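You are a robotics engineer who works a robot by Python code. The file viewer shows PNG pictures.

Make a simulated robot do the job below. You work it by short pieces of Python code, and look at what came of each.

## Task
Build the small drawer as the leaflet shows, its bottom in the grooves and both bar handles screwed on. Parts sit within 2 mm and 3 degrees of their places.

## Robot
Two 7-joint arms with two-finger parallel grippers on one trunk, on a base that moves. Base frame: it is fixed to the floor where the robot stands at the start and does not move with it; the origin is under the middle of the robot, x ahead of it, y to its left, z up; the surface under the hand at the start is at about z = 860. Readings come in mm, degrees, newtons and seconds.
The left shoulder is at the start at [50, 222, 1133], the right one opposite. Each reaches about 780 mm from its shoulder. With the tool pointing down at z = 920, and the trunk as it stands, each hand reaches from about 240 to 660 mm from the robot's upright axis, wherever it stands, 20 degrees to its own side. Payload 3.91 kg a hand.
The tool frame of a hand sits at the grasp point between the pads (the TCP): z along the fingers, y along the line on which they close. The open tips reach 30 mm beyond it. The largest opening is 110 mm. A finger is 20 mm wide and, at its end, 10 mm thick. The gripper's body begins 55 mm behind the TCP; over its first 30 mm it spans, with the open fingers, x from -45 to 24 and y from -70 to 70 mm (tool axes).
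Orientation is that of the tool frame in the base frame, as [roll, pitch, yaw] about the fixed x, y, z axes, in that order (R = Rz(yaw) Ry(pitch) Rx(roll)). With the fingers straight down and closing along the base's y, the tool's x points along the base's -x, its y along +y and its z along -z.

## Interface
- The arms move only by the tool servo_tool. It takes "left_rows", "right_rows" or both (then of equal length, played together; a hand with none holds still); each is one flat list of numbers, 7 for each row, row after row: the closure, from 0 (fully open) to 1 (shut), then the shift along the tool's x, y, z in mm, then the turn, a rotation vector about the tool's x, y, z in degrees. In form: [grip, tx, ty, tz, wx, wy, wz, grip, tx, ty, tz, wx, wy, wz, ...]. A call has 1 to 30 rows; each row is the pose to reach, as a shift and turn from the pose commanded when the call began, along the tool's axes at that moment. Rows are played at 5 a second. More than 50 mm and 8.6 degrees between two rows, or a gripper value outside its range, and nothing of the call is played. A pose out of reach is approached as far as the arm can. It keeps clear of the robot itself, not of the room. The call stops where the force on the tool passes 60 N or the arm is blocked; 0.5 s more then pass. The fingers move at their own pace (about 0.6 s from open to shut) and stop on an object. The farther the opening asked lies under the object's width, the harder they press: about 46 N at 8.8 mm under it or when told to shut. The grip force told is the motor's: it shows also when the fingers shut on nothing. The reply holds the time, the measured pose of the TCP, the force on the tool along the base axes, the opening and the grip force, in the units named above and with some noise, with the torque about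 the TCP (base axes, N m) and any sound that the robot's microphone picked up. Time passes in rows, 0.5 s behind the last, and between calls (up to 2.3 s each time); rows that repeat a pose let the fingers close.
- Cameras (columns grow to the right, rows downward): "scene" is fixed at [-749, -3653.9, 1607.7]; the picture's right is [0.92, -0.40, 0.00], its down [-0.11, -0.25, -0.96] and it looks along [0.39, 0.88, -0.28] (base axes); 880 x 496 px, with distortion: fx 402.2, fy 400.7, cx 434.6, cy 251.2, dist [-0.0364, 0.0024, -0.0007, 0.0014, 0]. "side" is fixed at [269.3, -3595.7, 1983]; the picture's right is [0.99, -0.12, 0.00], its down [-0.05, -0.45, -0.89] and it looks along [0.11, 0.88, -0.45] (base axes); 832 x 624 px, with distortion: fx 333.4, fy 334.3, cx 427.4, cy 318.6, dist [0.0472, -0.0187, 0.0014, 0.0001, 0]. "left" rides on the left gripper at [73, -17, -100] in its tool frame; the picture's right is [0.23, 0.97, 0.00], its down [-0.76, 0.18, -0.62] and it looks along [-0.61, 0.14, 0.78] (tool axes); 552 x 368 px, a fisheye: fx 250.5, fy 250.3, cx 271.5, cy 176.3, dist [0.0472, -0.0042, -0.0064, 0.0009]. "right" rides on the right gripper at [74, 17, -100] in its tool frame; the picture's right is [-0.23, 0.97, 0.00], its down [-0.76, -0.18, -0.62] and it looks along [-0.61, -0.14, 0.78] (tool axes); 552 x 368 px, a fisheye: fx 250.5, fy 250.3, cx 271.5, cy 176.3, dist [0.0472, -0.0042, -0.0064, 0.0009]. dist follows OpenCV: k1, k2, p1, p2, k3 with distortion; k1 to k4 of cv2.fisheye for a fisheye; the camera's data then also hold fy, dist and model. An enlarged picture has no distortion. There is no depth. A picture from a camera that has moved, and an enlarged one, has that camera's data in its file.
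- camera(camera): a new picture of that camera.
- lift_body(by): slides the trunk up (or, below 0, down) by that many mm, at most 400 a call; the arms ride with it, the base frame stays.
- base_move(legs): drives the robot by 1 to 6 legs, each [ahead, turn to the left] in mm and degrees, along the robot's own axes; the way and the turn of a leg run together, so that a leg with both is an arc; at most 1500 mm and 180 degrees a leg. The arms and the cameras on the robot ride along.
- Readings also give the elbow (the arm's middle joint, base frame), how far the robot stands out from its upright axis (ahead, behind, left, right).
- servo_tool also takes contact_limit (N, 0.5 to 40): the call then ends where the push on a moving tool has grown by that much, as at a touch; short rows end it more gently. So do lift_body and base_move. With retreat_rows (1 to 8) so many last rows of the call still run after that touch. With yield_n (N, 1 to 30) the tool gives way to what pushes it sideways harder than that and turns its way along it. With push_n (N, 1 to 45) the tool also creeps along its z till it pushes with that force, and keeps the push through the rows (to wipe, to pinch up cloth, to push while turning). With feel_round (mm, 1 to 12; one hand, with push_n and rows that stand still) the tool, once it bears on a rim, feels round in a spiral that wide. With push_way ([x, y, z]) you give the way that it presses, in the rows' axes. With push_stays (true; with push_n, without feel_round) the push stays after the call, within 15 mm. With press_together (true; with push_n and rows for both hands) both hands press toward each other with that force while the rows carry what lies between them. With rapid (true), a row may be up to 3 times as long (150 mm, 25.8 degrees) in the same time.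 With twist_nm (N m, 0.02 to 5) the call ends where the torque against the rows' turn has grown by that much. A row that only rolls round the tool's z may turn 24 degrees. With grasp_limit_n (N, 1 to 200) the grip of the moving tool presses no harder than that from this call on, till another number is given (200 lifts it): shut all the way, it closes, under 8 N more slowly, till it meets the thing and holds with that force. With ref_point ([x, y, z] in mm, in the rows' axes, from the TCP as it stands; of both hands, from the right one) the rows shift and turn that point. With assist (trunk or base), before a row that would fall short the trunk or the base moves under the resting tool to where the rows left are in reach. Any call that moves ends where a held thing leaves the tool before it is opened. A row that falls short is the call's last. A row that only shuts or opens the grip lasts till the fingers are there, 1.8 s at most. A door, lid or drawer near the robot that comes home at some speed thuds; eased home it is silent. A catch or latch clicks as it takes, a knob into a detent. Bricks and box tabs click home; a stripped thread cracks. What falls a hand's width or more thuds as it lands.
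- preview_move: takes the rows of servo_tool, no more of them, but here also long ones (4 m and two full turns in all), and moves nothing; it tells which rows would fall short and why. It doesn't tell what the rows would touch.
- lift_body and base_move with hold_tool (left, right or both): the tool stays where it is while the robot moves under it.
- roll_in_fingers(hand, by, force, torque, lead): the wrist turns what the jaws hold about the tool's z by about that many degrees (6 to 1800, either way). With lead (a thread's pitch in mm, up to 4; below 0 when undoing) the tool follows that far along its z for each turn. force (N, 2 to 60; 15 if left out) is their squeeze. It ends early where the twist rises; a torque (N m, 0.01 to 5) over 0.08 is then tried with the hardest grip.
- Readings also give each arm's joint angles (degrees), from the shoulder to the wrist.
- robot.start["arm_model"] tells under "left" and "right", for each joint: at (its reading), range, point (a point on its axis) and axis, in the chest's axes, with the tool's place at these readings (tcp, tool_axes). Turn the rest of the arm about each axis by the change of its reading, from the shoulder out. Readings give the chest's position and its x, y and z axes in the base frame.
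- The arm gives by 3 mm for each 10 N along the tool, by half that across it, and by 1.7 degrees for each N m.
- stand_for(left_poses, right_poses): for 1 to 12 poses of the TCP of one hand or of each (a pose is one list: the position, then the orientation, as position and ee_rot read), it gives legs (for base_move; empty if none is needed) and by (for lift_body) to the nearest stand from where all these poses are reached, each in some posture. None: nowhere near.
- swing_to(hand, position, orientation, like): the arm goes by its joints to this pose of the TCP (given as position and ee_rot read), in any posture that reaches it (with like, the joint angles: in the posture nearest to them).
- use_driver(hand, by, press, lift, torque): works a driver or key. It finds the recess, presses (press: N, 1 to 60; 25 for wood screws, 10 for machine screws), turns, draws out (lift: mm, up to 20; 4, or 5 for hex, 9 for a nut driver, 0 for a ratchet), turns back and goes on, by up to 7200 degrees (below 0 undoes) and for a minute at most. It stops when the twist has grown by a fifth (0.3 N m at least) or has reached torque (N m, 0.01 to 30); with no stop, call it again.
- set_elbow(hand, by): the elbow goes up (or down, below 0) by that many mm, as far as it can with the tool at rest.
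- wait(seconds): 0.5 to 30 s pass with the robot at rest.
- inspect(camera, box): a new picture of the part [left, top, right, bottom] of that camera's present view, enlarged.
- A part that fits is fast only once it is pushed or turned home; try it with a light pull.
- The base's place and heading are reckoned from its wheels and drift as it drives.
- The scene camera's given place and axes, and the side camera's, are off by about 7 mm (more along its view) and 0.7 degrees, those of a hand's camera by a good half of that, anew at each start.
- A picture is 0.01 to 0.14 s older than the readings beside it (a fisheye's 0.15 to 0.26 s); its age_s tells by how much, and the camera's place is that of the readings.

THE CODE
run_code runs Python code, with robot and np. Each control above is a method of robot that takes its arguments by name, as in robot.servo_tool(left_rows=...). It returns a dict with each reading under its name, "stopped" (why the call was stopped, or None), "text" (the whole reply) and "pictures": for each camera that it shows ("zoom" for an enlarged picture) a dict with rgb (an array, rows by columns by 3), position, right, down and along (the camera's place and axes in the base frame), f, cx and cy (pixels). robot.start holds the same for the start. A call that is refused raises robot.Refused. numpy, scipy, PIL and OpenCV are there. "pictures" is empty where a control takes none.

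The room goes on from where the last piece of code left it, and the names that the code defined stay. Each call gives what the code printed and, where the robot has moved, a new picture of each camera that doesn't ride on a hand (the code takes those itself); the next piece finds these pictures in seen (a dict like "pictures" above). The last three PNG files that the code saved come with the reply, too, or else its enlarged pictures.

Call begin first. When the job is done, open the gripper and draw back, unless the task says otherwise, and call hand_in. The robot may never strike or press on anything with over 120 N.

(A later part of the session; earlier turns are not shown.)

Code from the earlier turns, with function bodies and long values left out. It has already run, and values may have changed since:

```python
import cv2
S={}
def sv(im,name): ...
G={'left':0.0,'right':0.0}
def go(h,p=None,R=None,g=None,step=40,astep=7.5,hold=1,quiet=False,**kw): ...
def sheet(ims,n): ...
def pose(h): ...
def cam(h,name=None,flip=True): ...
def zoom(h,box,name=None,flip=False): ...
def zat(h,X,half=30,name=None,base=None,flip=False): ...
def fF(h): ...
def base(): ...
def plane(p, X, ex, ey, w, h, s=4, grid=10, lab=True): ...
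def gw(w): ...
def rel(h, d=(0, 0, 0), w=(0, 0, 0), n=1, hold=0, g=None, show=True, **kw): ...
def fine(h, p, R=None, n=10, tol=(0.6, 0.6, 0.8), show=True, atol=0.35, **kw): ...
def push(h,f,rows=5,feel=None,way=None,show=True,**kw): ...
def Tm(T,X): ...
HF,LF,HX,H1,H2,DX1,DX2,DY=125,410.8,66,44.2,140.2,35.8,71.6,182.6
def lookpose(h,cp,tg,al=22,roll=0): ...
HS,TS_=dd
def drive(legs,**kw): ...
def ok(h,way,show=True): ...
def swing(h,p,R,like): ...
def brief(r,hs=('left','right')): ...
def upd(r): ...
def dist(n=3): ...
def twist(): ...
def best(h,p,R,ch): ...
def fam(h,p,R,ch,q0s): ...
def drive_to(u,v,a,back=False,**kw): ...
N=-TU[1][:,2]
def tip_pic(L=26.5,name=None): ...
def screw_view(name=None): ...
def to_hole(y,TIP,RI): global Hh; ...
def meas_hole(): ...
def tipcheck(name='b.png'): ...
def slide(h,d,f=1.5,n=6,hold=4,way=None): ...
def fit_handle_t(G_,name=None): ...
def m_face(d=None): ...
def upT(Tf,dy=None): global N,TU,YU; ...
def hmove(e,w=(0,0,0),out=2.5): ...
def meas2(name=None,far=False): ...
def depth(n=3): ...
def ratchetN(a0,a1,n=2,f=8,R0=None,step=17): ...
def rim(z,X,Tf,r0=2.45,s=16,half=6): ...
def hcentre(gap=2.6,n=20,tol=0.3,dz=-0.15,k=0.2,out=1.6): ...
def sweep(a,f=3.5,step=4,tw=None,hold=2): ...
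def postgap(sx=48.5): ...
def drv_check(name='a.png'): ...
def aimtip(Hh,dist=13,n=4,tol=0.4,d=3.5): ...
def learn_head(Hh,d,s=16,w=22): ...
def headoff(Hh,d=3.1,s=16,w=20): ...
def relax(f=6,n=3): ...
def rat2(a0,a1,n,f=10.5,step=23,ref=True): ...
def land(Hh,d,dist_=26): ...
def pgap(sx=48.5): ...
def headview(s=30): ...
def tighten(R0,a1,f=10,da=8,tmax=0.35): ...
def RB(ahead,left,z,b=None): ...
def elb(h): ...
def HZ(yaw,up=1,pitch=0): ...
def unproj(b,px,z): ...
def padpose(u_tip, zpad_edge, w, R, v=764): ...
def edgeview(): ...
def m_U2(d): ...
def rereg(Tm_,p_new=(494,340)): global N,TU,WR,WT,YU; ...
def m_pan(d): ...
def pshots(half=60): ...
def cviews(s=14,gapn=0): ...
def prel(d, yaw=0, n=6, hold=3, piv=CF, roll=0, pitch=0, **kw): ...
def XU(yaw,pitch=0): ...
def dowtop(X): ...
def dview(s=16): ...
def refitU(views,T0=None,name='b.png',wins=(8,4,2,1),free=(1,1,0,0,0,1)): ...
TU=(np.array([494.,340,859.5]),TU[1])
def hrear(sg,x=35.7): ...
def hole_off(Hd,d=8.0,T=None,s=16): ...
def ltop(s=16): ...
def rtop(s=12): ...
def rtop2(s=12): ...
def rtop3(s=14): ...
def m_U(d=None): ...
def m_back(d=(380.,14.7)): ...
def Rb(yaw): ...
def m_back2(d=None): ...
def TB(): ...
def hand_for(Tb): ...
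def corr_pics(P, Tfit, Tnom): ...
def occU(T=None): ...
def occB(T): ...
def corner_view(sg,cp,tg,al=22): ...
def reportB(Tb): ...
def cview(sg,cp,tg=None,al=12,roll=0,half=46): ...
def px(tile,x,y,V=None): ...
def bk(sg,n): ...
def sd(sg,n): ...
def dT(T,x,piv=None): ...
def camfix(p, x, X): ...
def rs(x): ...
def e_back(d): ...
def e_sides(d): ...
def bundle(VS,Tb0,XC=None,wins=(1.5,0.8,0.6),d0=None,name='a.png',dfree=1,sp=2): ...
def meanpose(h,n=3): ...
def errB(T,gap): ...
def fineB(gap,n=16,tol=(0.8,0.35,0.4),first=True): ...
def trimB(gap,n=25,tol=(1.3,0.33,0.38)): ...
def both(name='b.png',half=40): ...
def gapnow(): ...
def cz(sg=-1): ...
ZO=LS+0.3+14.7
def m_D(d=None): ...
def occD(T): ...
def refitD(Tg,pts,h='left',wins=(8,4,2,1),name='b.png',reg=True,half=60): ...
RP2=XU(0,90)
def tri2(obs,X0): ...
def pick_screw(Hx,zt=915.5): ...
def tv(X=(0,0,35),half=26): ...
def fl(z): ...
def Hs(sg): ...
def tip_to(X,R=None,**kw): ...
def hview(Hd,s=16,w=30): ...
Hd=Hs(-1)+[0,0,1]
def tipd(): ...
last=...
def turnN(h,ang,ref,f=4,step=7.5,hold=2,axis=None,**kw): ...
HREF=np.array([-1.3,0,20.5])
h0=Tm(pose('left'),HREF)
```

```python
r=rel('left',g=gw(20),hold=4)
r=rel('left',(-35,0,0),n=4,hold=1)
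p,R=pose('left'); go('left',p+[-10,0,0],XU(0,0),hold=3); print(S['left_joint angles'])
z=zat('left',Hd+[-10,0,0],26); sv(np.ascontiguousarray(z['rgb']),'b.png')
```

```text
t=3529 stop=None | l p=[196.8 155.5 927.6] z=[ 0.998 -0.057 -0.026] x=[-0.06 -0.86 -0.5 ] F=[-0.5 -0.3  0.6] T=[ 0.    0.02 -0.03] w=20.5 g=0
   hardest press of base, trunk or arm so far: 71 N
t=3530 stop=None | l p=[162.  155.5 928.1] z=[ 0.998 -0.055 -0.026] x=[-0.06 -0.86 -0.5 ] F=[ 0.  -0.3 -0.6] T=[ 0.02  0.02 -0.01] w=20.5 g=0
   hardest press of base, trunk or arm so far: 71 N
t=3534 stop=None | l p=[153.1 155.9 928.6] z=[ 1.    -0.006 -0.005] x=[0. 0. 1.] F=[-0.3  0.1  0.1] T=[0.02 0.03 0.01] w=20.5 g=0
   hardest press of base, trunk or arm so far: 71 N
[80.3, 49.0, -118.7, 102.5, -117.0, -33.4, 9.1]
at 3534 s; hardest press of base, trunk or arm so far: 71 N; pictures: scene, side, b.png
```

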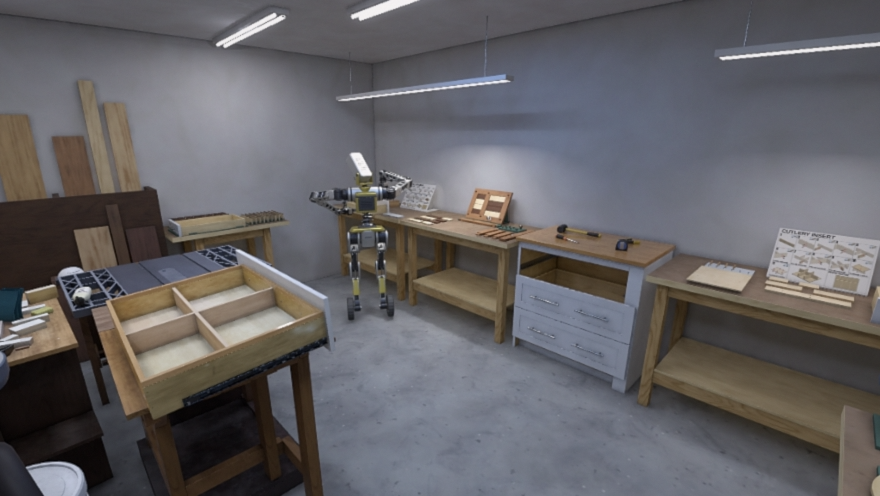

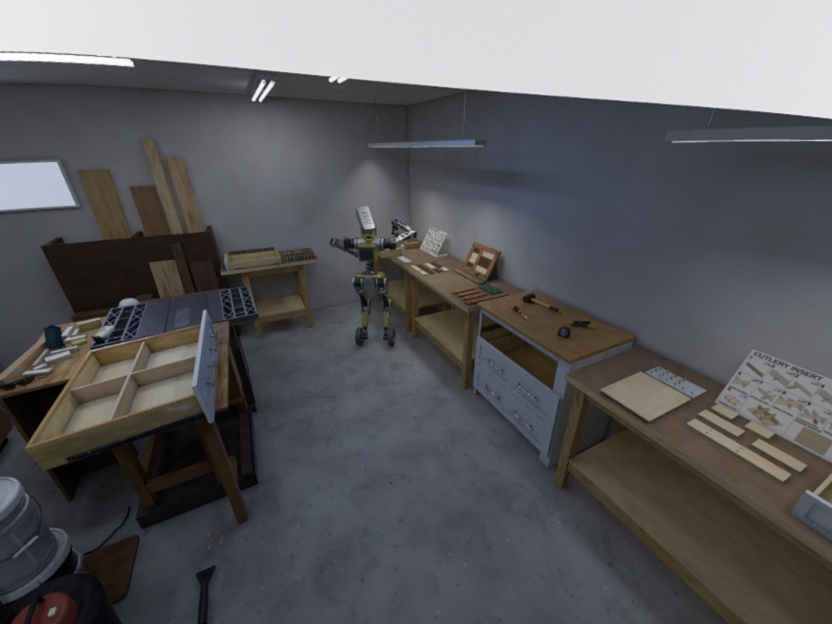

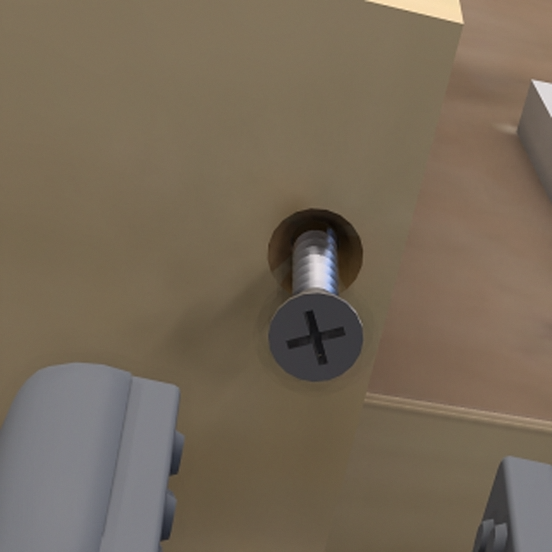

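```python
go('left',(100,150,1030),XU(20,45),step=35,quiet=True)
go('left',(112,148,1092),XU(40,90),step=35,quiet=True,g=gw(24))
drive([[0,25-base()[2]]])
go('left',(390,-90,1000),RP2,step=35,quiet=True)
go('left',(390,-100,960),RP2,hold=3,quiet=True); za=zat('left',(452,-89,885),22)
go('left',(452,-89,945),RP2,hold=3); zb=zat('left',(452,-89,885),22); print(S['left_joint angles'])
sv(sheet([fl(za),fl(zb)],2),'b.png')
```

```text
t=3541 stop=None | l p=[ 378.3  -16.9 1093.9] z=[-0.002  0.    -1.   ] x=[ 1.   -0.01 -0.  ] F=[ 0.3  0.4 -0.5] T=[-0.    0.03  0.  ] w=24.3 g=0 | r p=[ 514.2 -290.7 1088.4] z=[ 0.021 -0.027 -0.999] x=[ 0.77 -0.64  0.03] F=[-0.4  0.8 -0.1] T=[-0.02  0.01 -0.01] w=15.0 g=0
   hardest press of base, trunk or arm so far: 71 N
base [  20.06 -297.44   25.38] out [540.0, 293.0, 398.0, 478.0]
t=3545 stop=None | l p=[452.4 -90.2 945.8] z=[ 0.    -0.003 -1.   ] x=[1. 0. 0.] F=[-0.9 -0.5 -0.1] T=[0.   0.02 0.02] w=24.3 g=0
   hardest press of base, trunk or arm so far: 71 N
[110.7, 5.1, -121.6, 77.7, 118.7, -67.7, -144.1]
at 3545 s; hardest press of base, trunk or arm so far: 71 N; pictures: scene, side, b.png
```

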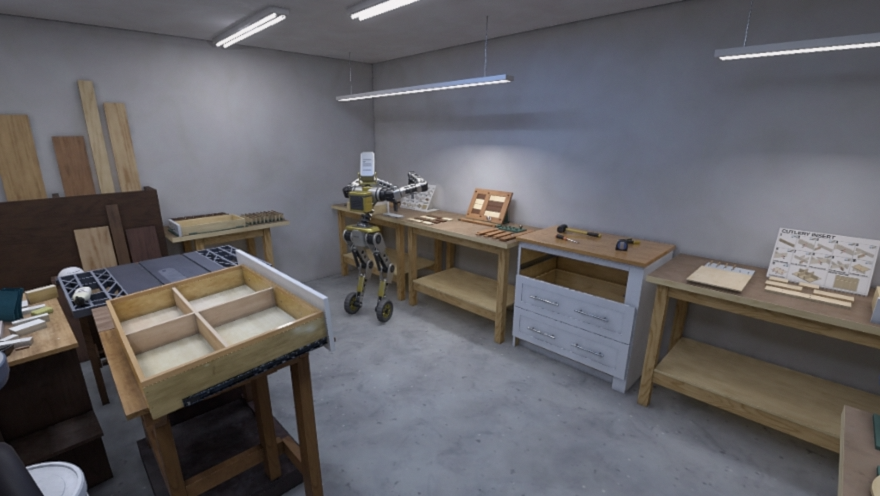

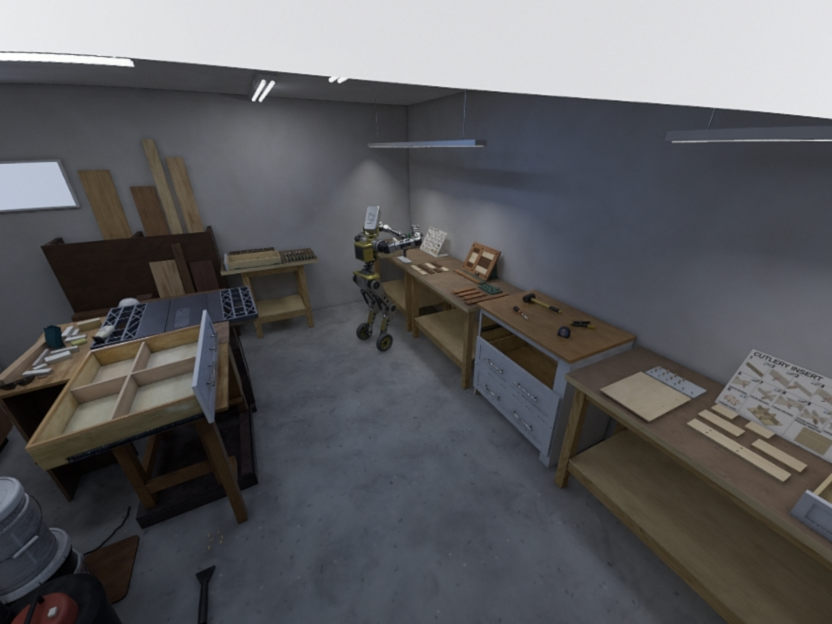

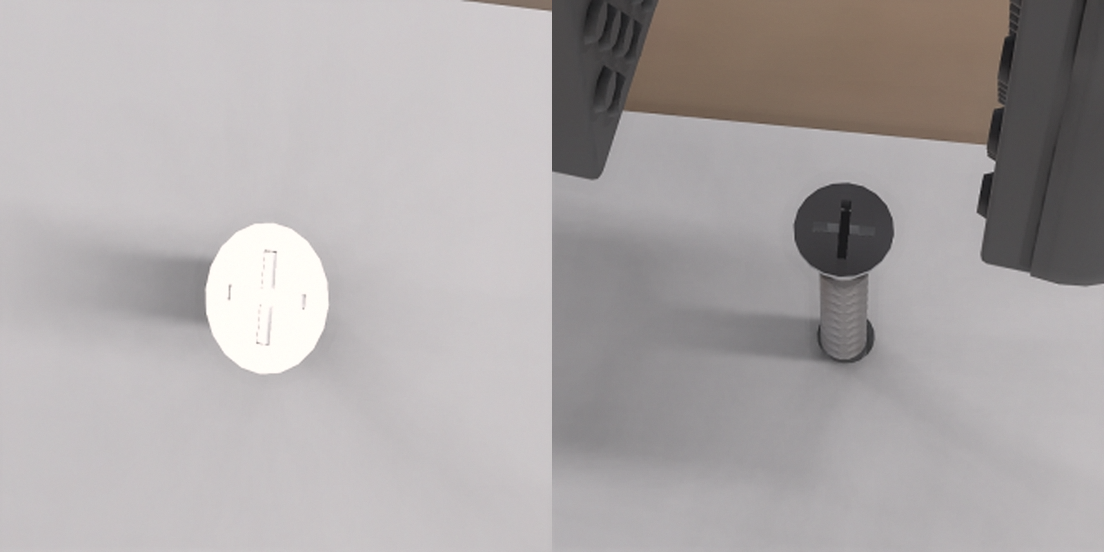

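```python
H1,e=tri2([(za,267,298),(zb,844-552,229.5)],(452,-88,894)); print(H1,e)
go('left',(390,-20,1100),RP2,step=35,quiet=True)
swing('left',(390,-20,1100),RP2,[125,22,-116,92,-56,82,32])
go('left',(H1[0],H1[1],960),RP2,step=35,quiet=True); print(S['left_joint angles'])
im0=pick_screw(np.array([H1[0]-0.5,H1[1],895])); sv(im0,'b.png')
```

```text
[453.22 -88.42 894.64] 9.727865112666734
t=3552 stop=None | l p=[ 389.9  -20.7 1100.3] z=[ 0.003  0.002 -1.   ] x=[ 1. -0.  0.] F=[ 0.1 -0.1  0.1] T=[-0.02  0.    0.01] w=24.3 g=0
   hardest press of base, trunk or arm so far: 71 N
[127.4, 23.3, -113.7, 88.3, -55.9, 85.3, 30.9]
[109.8, 6.8, -117.5, 77.4, -64.0, 71.6, 36.0]
tries 5 t=3558 stop=None | l p=[452.5 -87.7 935.1] z=[ 0.009 -0.002 -1.   ] x=[1.   0.   0.01] F=[-0.3  0.3  0.3] T=[-0.01  0.01  0.01] w=24.3 g=0
   hardest press of base, trunk or arm so far: 71 N
t=3562 stop=None | l p=[452.  -88.2 914.1] z=[-0.003 -0.002 -1.   ] x=[ 1.  0. -0.] F=[-0.1 -0.1  1. ] T=[-0.01 -0.02  0.  ] w=17.2 g=0
   hardest press of base, trunk or arm so far: 71 N
tries 5 t=3566 stop=None | l p=[451.8 -88.8 915.4] z=[-0.003 -0.002 -1.   ] x=[ 1.  0. -0.] F=[-0.8  0.2 -0.4] T=[-0.01  0.    0.03] w=17.2 g=0
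   hardest press of base, trunk or arm so far: 71 N
at 3566 s; hardest press of base, trunk or arm so far: 71 N; pictures: scene, side, b.png
```

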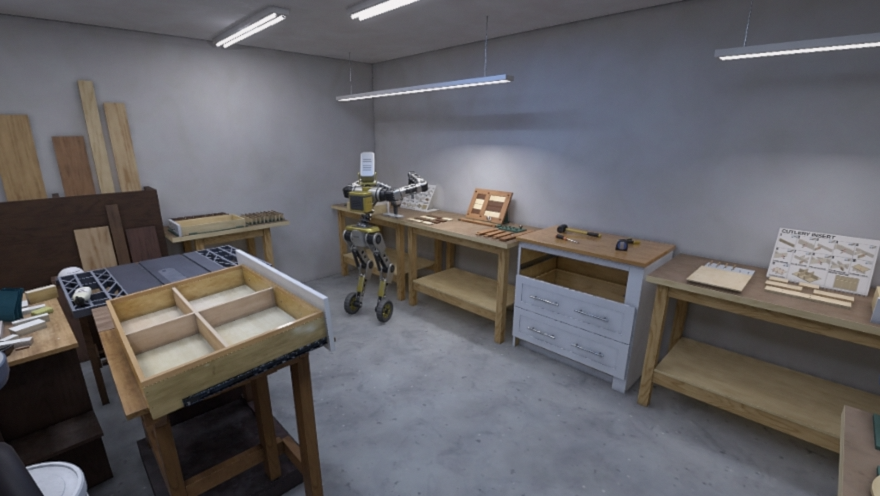

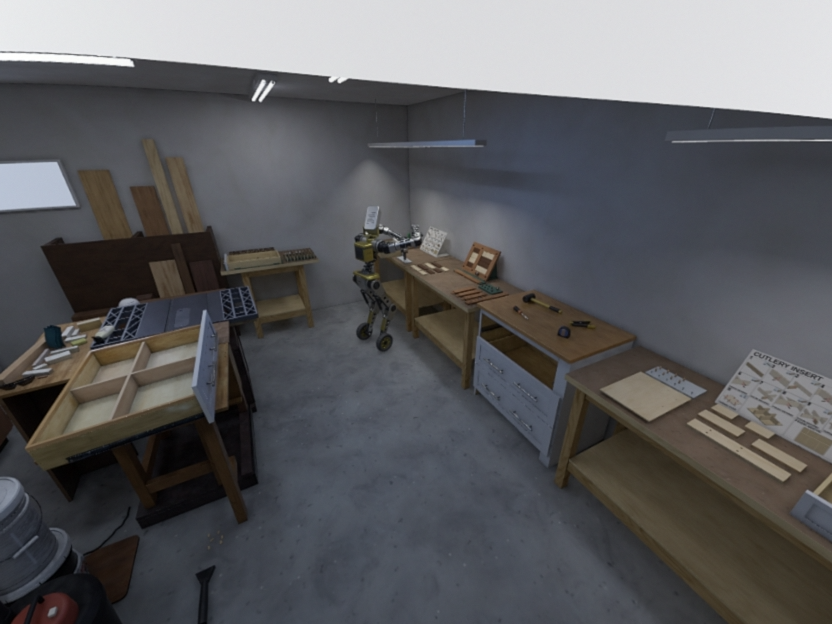

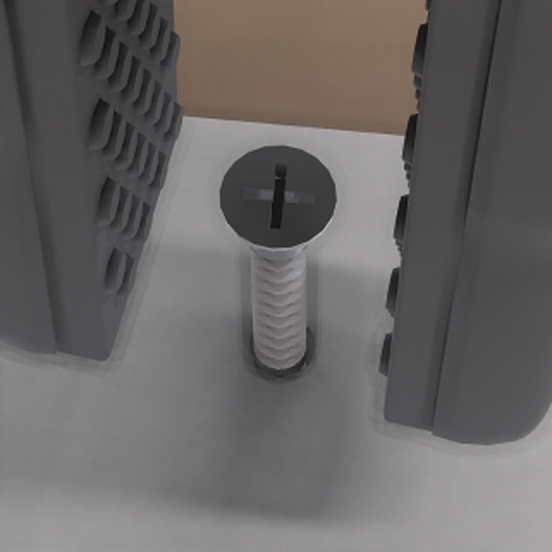

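```python
r=rel('left',g=1,hold=7,grasp_limit_n=15)
r=rel('left',(0,0,30),n=8,hold=3)
go('left',(420,-90,1020),RP2,step=25,hold=2)
tl=pose('left'); X=Tm(tl,(0,0,45))
p,R=lookpose('right',(420,-350,1015),X,al=10)
if ok('right',[(p+[0,-20,10],R),(p,R)]):
    go('right',p+[0,-20,10],R,step=30,quiet=True); go('right',p,R,hold=3)
    zr=zat('right',X,24); zl=tv((0,0,38)); tl=pose('left')
    im1=plane(zr,Tm(tl,(0,0,42)),tl[1][:,0],tl[1][:,2],40,40,14,5)
    sv(sheet([im1,plane(zl,Tm(zl['tl'],(0,0,42)),-zl['tl'][1][:,1],zl['tl'][1][:,2],40,40,14,5)],2),'b.png')
```

```text
t=3568 stop=None | l p=[451.5 -88.9 915.3] z=[-0.     0.005 -1.   ] x=[1. 0. 0.] F=[-0.1  0.2  0. ] T=[-0.01 -0.01 -0.01] w=6.6 g=22
   hardest press of base, trunk or arm so far: 71 N
t=3571 stop=None | l p=[450.6 -88.9 946.2] z=[-0.     0.005 -1.   ] x=[1. 0. 0.] F=[-0.4 -1.  -0.4] T=[ 0.    0.02 -0.02] w=6.6 g=23
   hardest press of base, trunk or arm so far: 71 N
t=3572 stop=None | l p=[ 421.   -91.3 1018.5] z=[-0.    -0.002 -1.   ] x=[ 1.   -0.01  0.  ] F=[-0.4  0.3 -0.2] T=[-0.02  0.01  0.  ] w=6.6 g=23
   hardest press of base, trunk or arm so far: 71 N
every row is in reach
t=3576 stop=None | r p=[ 437.9 -230.  1052.1] z=[ 0.009  0.947 -0.322] x=[ 0.   -0.32 -0.95] F=[-0.  -0.2  0.6] T=[-0.01 -0.03  0.01] w=15.0 g=0
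   hardest press of base, trunk or arm so far: 71 N
at 3576 s; hardest press of base, trunk or arm so far: 71 N; pictures: scene, side, b.png
```

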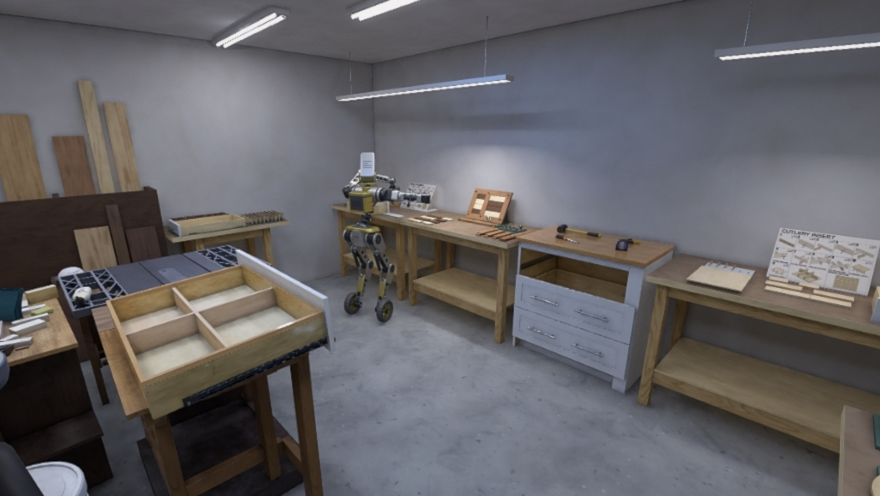

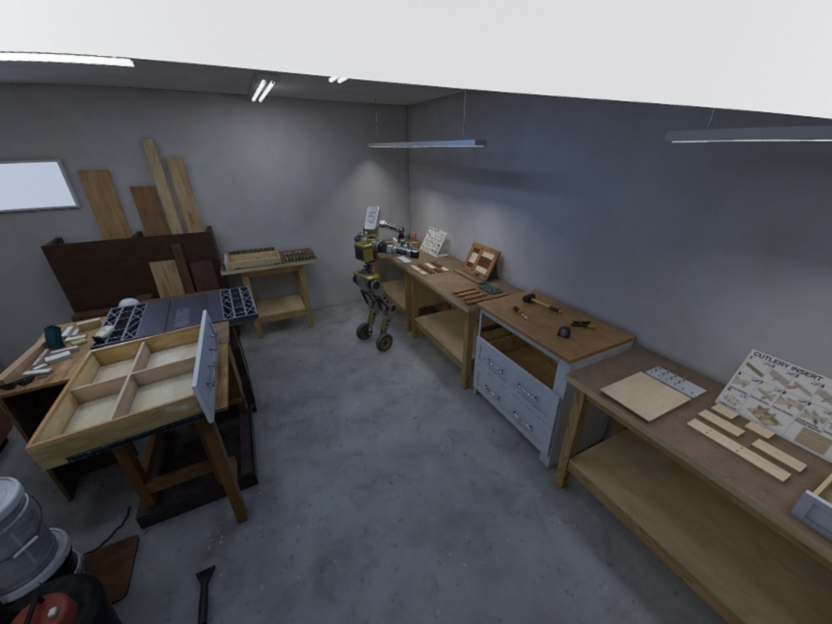

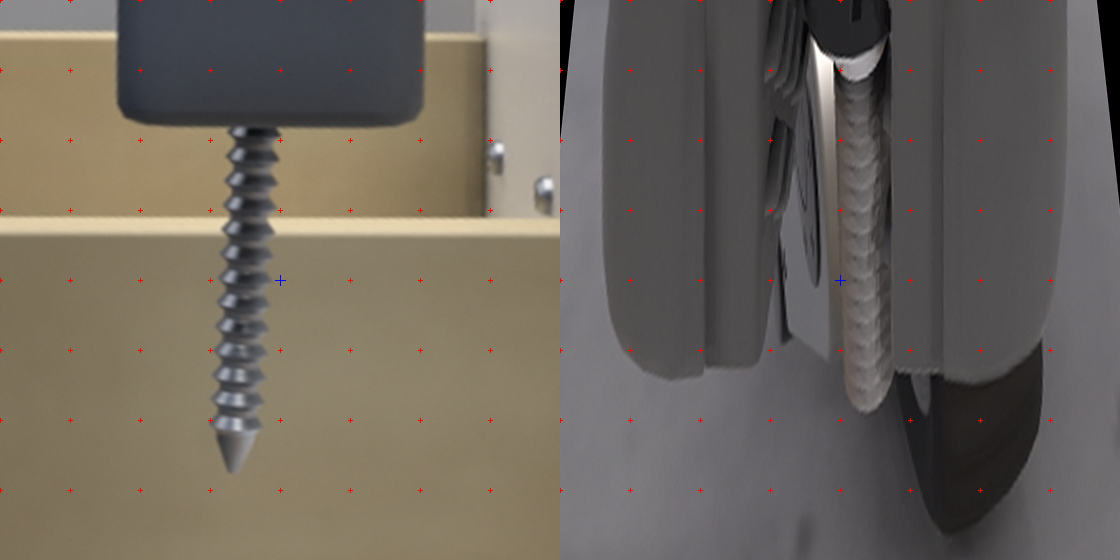

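```python
TIP=np.array([-3.3,-1.2,56.7]); RI=XU(0,-3.6)
go('right',(440,-270,1075),pose('right')[1],quiet=True)
go('right',RB(450,-200,1110),XU(-40,88),step=35,quiet=True)
go('left',(380,-20,1090),XU(0,90),step=35,quiet=True); print(S['left_joint angles'],S['right_joint angles'])
b=base(); r=drive([[0,90-b[2]],[365,0],[0,-25]])
print(ok('left',[((100,510,1030),XU(20,45)),((110,522,935),RI),((190,522,932),RI)]))
zoom('side',[330,190,450,280],'c.png');
```

```text
[126.3, 25.5, -112.3, 91.5, -57.7, 85.5, 33.0] [108.7, 42.3, -85.2, 94.1, 104.2, -107.2, -60.5]
t=3588 stop=None | l p=[ 111.1  506.7 1091.7] z=[-0.005 -0.002 -1.   ] x=[ 0.76  0.65 -0.01] F=[ 0.6  0.3 -0.4] T=[0.   0.   0.02] w=6.6 g=22 | r p=[ 384.6  388.6 1108.6] z=[ 0.03  -0.005 -1.   ] x=[1.   0.01 0.03] F=[ 0.4  1.  -0.2] T=[ 0.    0.01 -0.01] w=15.0 g=0
   hardest press of base, trunk or arm so far: 71 N
base [20.52 59.18 65.68] out [542.0, 293.0, 403.0, 472.0]
every row is in reach
True
at 3588 s; hardest press of base, trunk or arm so far: 71 N; pictures: scene, side, c.png
```

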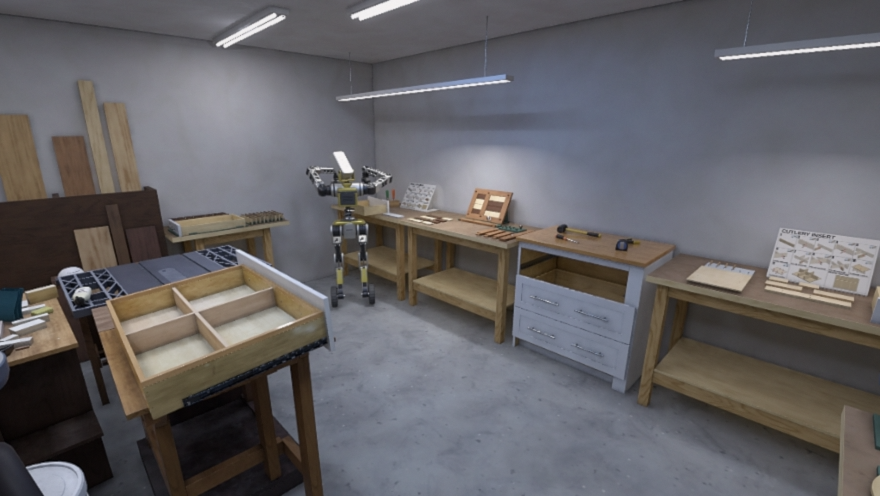

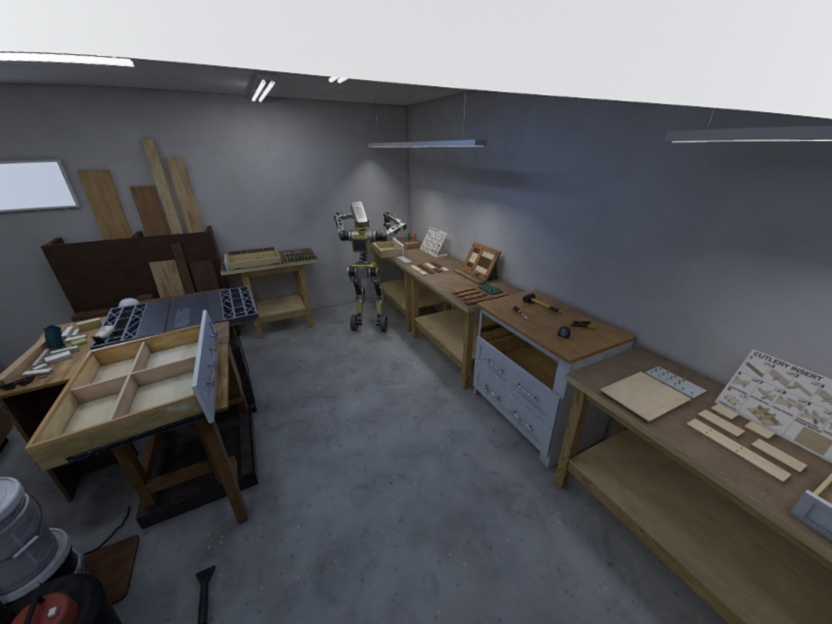

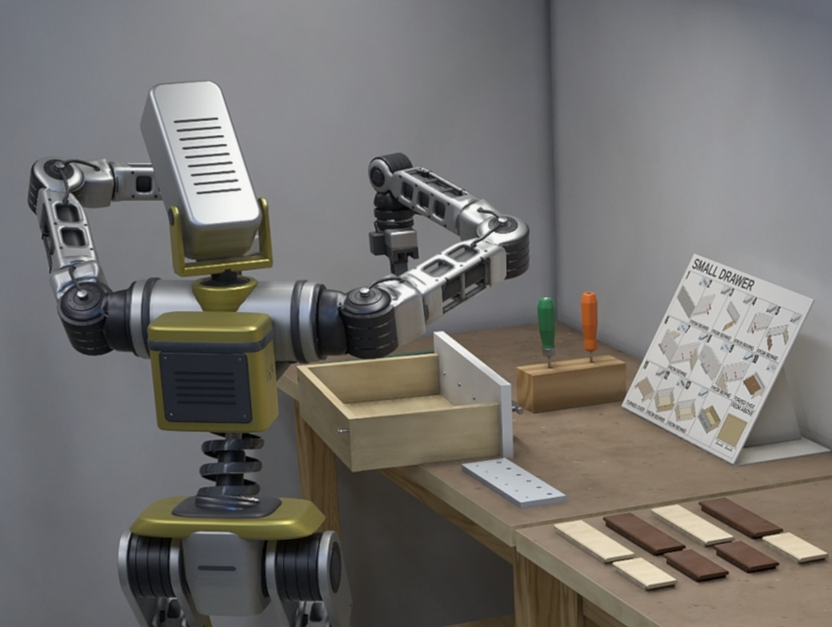

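```python
go('left',(90,510,1030),XU(20,45),step=30,quiet=True)
go('left',(100,490,965),RI,step=30,hold=3); print(S['left_joint angles'],elb('left'))
pc=cam('left','a.png')
refitD(TU,[(60,DY,ZO),(HS,60,ZO),(HS,DY,120),(HS,-100,ZO)],wins=(12,6,3,1.5))
```

```text
t=3592 stop=None | l p=[100.7 489.  963.5] z=[0.998 0.003 0.063] x=[-0.06 -0.    1.  ] F=[0.4 1.3 1.3] T=[-0.01 -0.02  0.02] w=6.6 g=23
   hardest press of base, trunk or arm so far: 71 N
[59.5, 64.1, -92.1, 114.0, -140.0, -26.6, 22.7] [-349.  423. 1062.]
fit n=1193 med=0.31 in0.4=59% dx [-5.65 11.01  0.  ] dw [0.   0.   1.22] dims []
rereg yaw 1.22 TU [494.  340.  859.5] base [20.05 58.22 64.46]
at 3592 s; hardest press of base, trunk or arm so far: 71 N; pictures: scene, side, a.png, b.png
```

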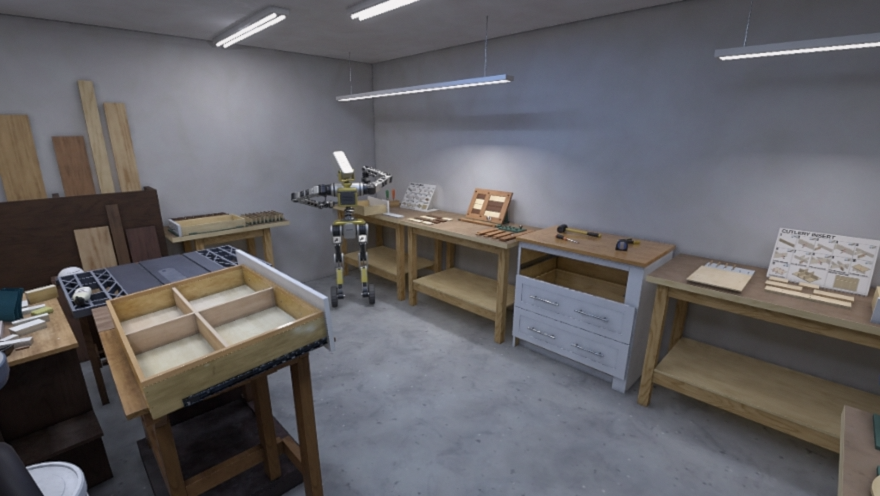

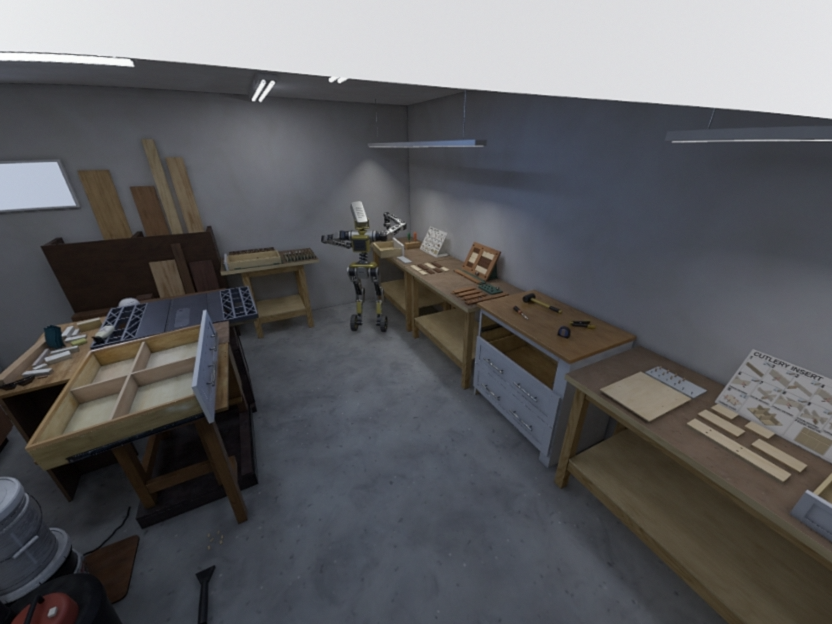

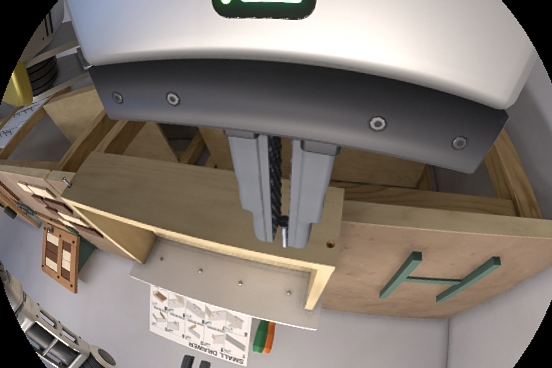

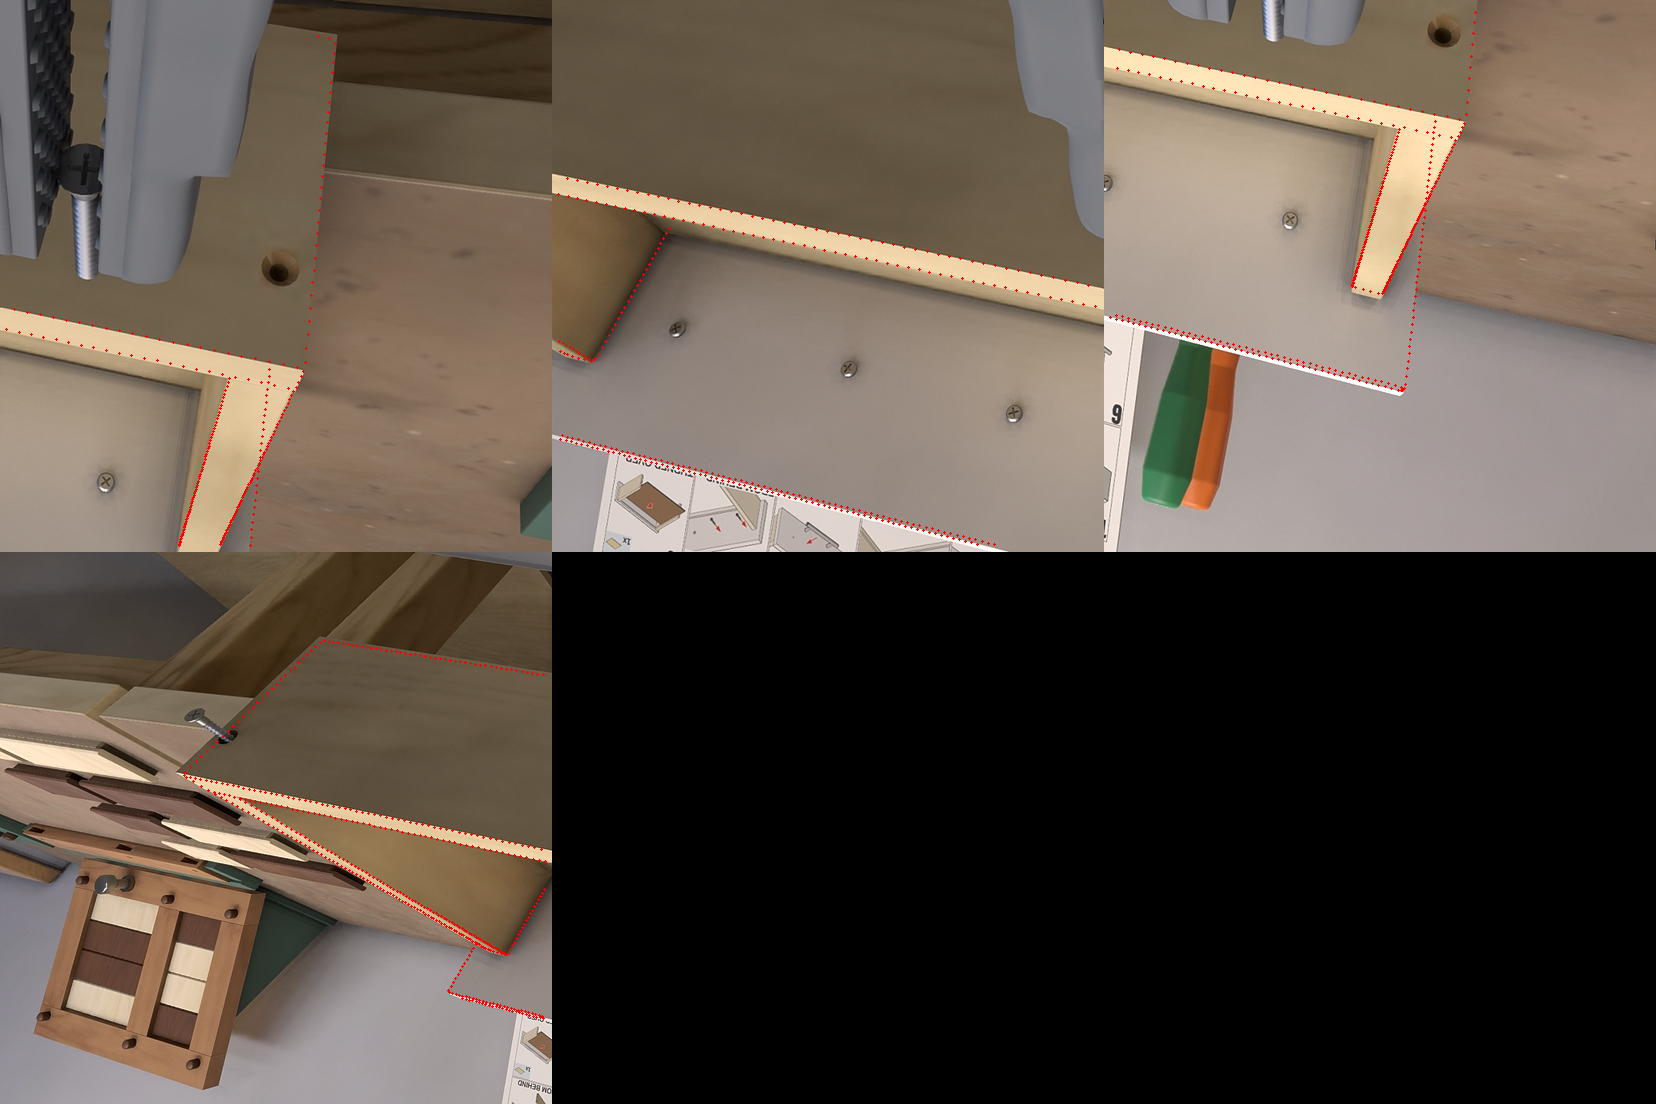

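```python
Hd=Hs(1)+[0,0,1]
go('left',Hd+[-35,0,0]-RI@TIP,RI,step=20,quiet=True)
tip_to(Hd+[-13,0,0],tol=(1.5,0.8,0.8),n=6)
sv(sheet([hview(Hd),cv2.resize(np.ascontiguousarray(hview.z['rgb']),(480,480))],2),'b.png')
```

```text
tries 3 t=3596 stop=None | l p=[164.7 520.9 929. ] z=[0.998 0.003 0.061] x=[-0.06 -0.    1.  ] F=[-0.2  0.  -0.7] T=[0.03 0.   0.02] w=6.6 g=22
   hardest press of base, trunk or arm so far: 71 N
tip (camera frame) [222.21 523.21 927.96] rel [-12.79   0.61  -0.54]
at 3596 s; hardest press of base, trunk or arm so far: 71 N; pictures: scene, side, b.png
```

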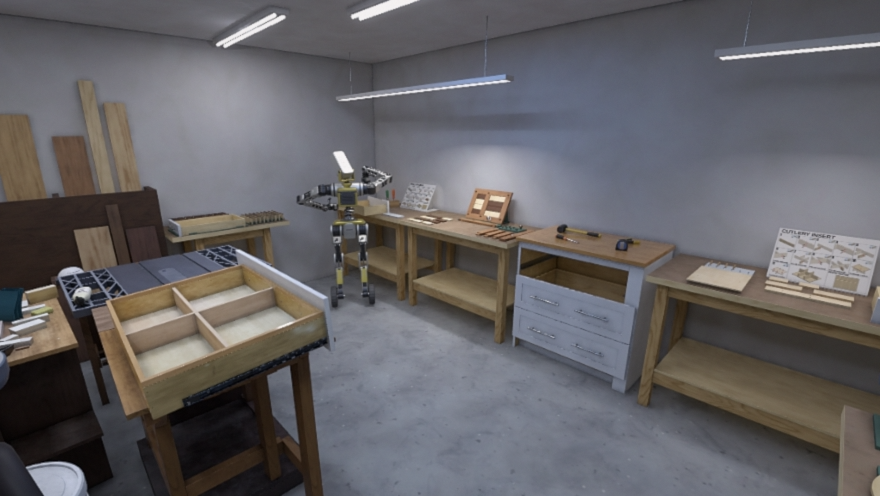

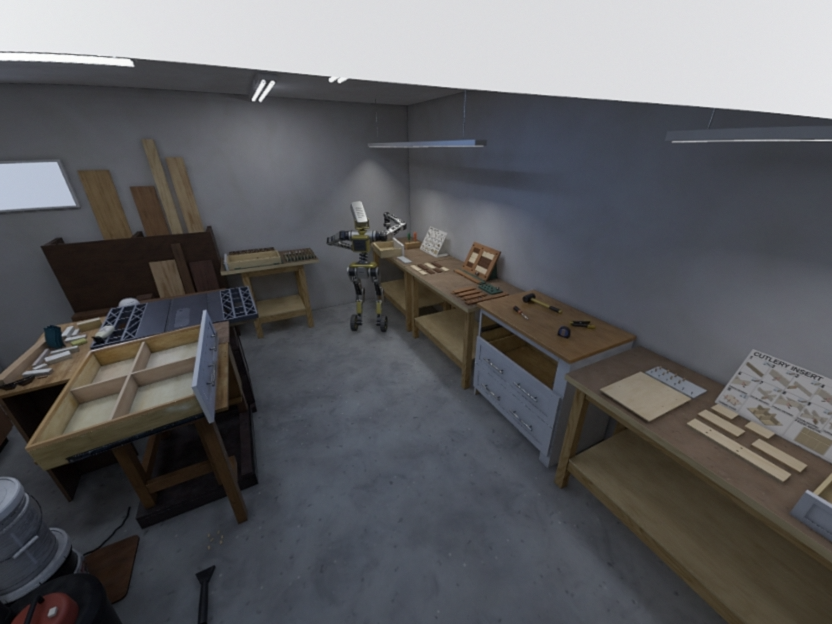

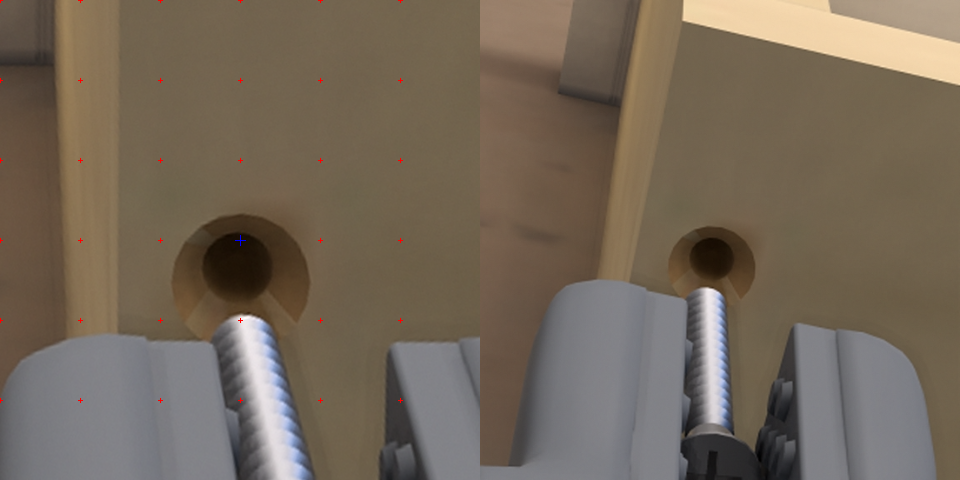

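```python
p0,R0=pose('left'); PT=p0+[10,-1.1,-0.7]
fine('left',PT,RI,tol=(1.2,0.45,0.45),n=14)
im0=hview(Hd); last=tipd()
for i in range(7):
    r=push('left',3,rows=7,way=N,show=False); d=tipd(); print(round(d,1),pose('left')[0].round(1),fF('left').round(1),S['left_gripper_width'],r['stopped'])
    if r['stopped'] or fF('left')[0]<-2.0 or d>20: break
    last=d
sv(sheet([im0,hview(Hd)],2),'b.png')
```

```text
tries 9 t=3604 stop=None | l p=[174.5 520.1 928.3] z=[0.998 0.003 0.065] x=[-0.06 -0.    1.  ] F=[-0.   0.3 -0.7] T=[ 0.02 -0.   -0.01] w=6.6 g=23
   hardest press of base, trunk or arm so far: 71 N
tip (camera frame) [230.49 520.04 928.8 ] rel [-4.51 -2.56  0.3 ]
1.4 [179.6 519.7 927.8] [-1.   0.  -0.3] 6.6 None
2.5 [180.7 519.7 927.6] [-0.2  0.6  0. ] 6.6 None
7.3 [185.5 519.8 927.8] [-0.1  0.8 -0.4] 6.6 None
13.4 [191.6 520.  927.5] [-0.9  0.   0. ] 6.6 None
13.6 [191.8 520.  927.5] [-3.4 -0.  -0.1] 6.6 None
tip (camera frame) [248.18 521.5  928.27] rel [13.18 -1.1  -0.23]
at 3612 s; hardest press of base, trunk or arm so far: 71 N; pictures: scene, side, b.png
```

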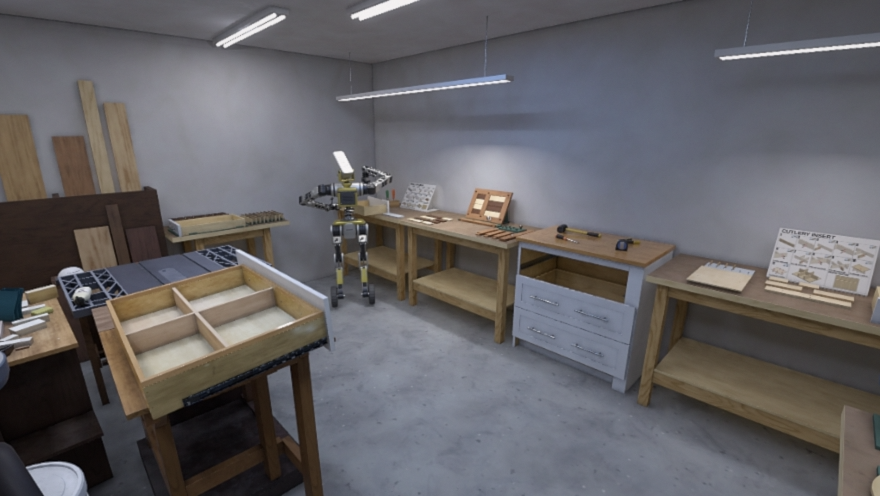

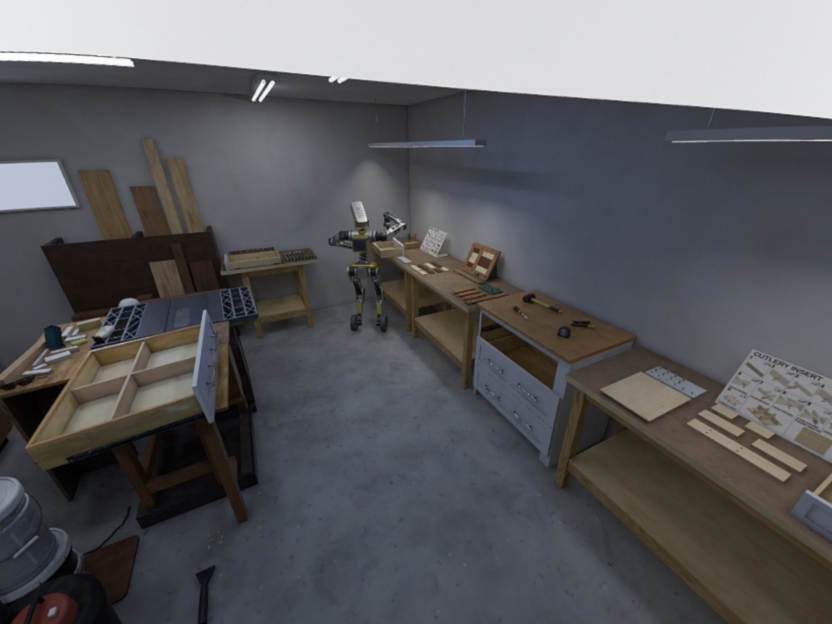

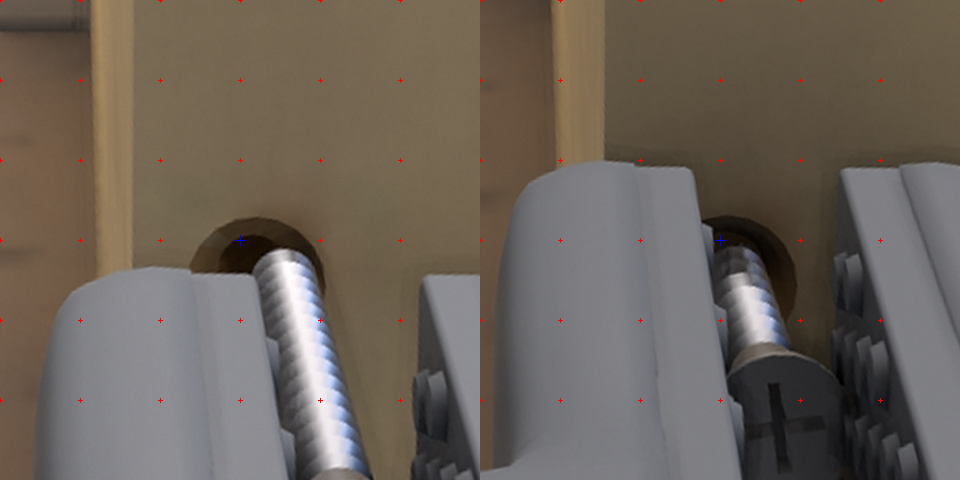

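```python
HREF=np.array([-0.4,0,21.5]); print(S["left joints allow a turn about the tool's z of"],S['left_joint angles'])
h0=Tm(pose('left'),HREF)
r=turnN('left',60,HREF); print(Tm(pose('left'),HREF)-h0,S['left_joint angles'])
r=turnN('left',55,HREF); print(Tm(pose('left'),HREF)-h0,S['left_joint angles'])
i0=fl(tv((0,0,30)))
r=rel('left',g=gw(20),hold=4,grasp_limit_n=200)
r=rel('left',(-35,0,0),n=4,hold=1)
p,R=pose('left'); go('left',p+[-10,0,0],XU(0,0),hold=3); print(S['left_joint angles'])
z=zat('left',Hd+[-10,0,0],26); sv(sheet([i0,np.ascontiguousarray(z['rgb'])],2),'b.png')
```

```text
[210.0, -170.0] [58.1, 45.7, -90.3, 96.3, -137.6, -25.1, 20.4]
t=3614 stop=None | l p=[193.2 521.2 926.8] z=[ 0.998 -0.057  0.032] x=[-0.07 -0.86  0.5 ] F=[-4.1 -0.4  0.7] T=[-0.01  0.02  0.05] w=6.2 g=21
   hardest press of base, trunk or arm so far: 71 N
[ 1.41  0.22 -1.2 ] [55.2, 45.2, -84.0, 94.4, -158.6, -24.2, -20.0]
t=3616 stop=None | l p=[195.2 521.4 928.3] z=[ 0.998 -0.059 -0.029] x=[-0.07 -0.91 -0.42] F=[-3.3 -1.4 -1.6] T=[-0.03  0.02  0.01] w=6.7 g=22
   hardest press of base, trunk or arm so far: 71 N
[ 3.42  0.45 -0.63] [56.8, 45.8, -84.2, 96.0, -165.1, -20.4, -67.4]
t=3618 stop=None | l p=[195.5 521.4 929.6] z=[ 0.998 -0.059 -0.029] x=[-0.07 -0.91 -0.42] F=[-0.8 -0.2 -0.1] T=[-0.01  0.01 -0.01] w=19.6 g=0
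   hardest press of base, trunk or arm so far: 71 N
t=3619 stop=None | l p=[160.2 520.8 928.9] z=[ 0.998 -0.057 -0.029] x=[-0.06 -0.91 -0.42] F=[ 0.9 -0.6  0.7] T=[0.01 0.02 0.01] w=19.6 g=0
   hardest press of base, trunk or arm so far: 71 N
t=3623 stop=None | l p=[150.3 520.7 929.7] z=[ 1.    -0.002  0.003] x=[-0.  0.  1.] F=[ 0.6 -0.4 -0.8] T=[ 0.    0.01 -0.02] w=19.6 g=0
   hardest press of base, trunk or arm so far: 71 N
[77.3, 51.4, -114.9, 102.1, -120.7, -32.5, 11.5]
at 3623 s; hardest press of base, trunk or arm so far: 71 N; pictures: scene, side, b.png
```

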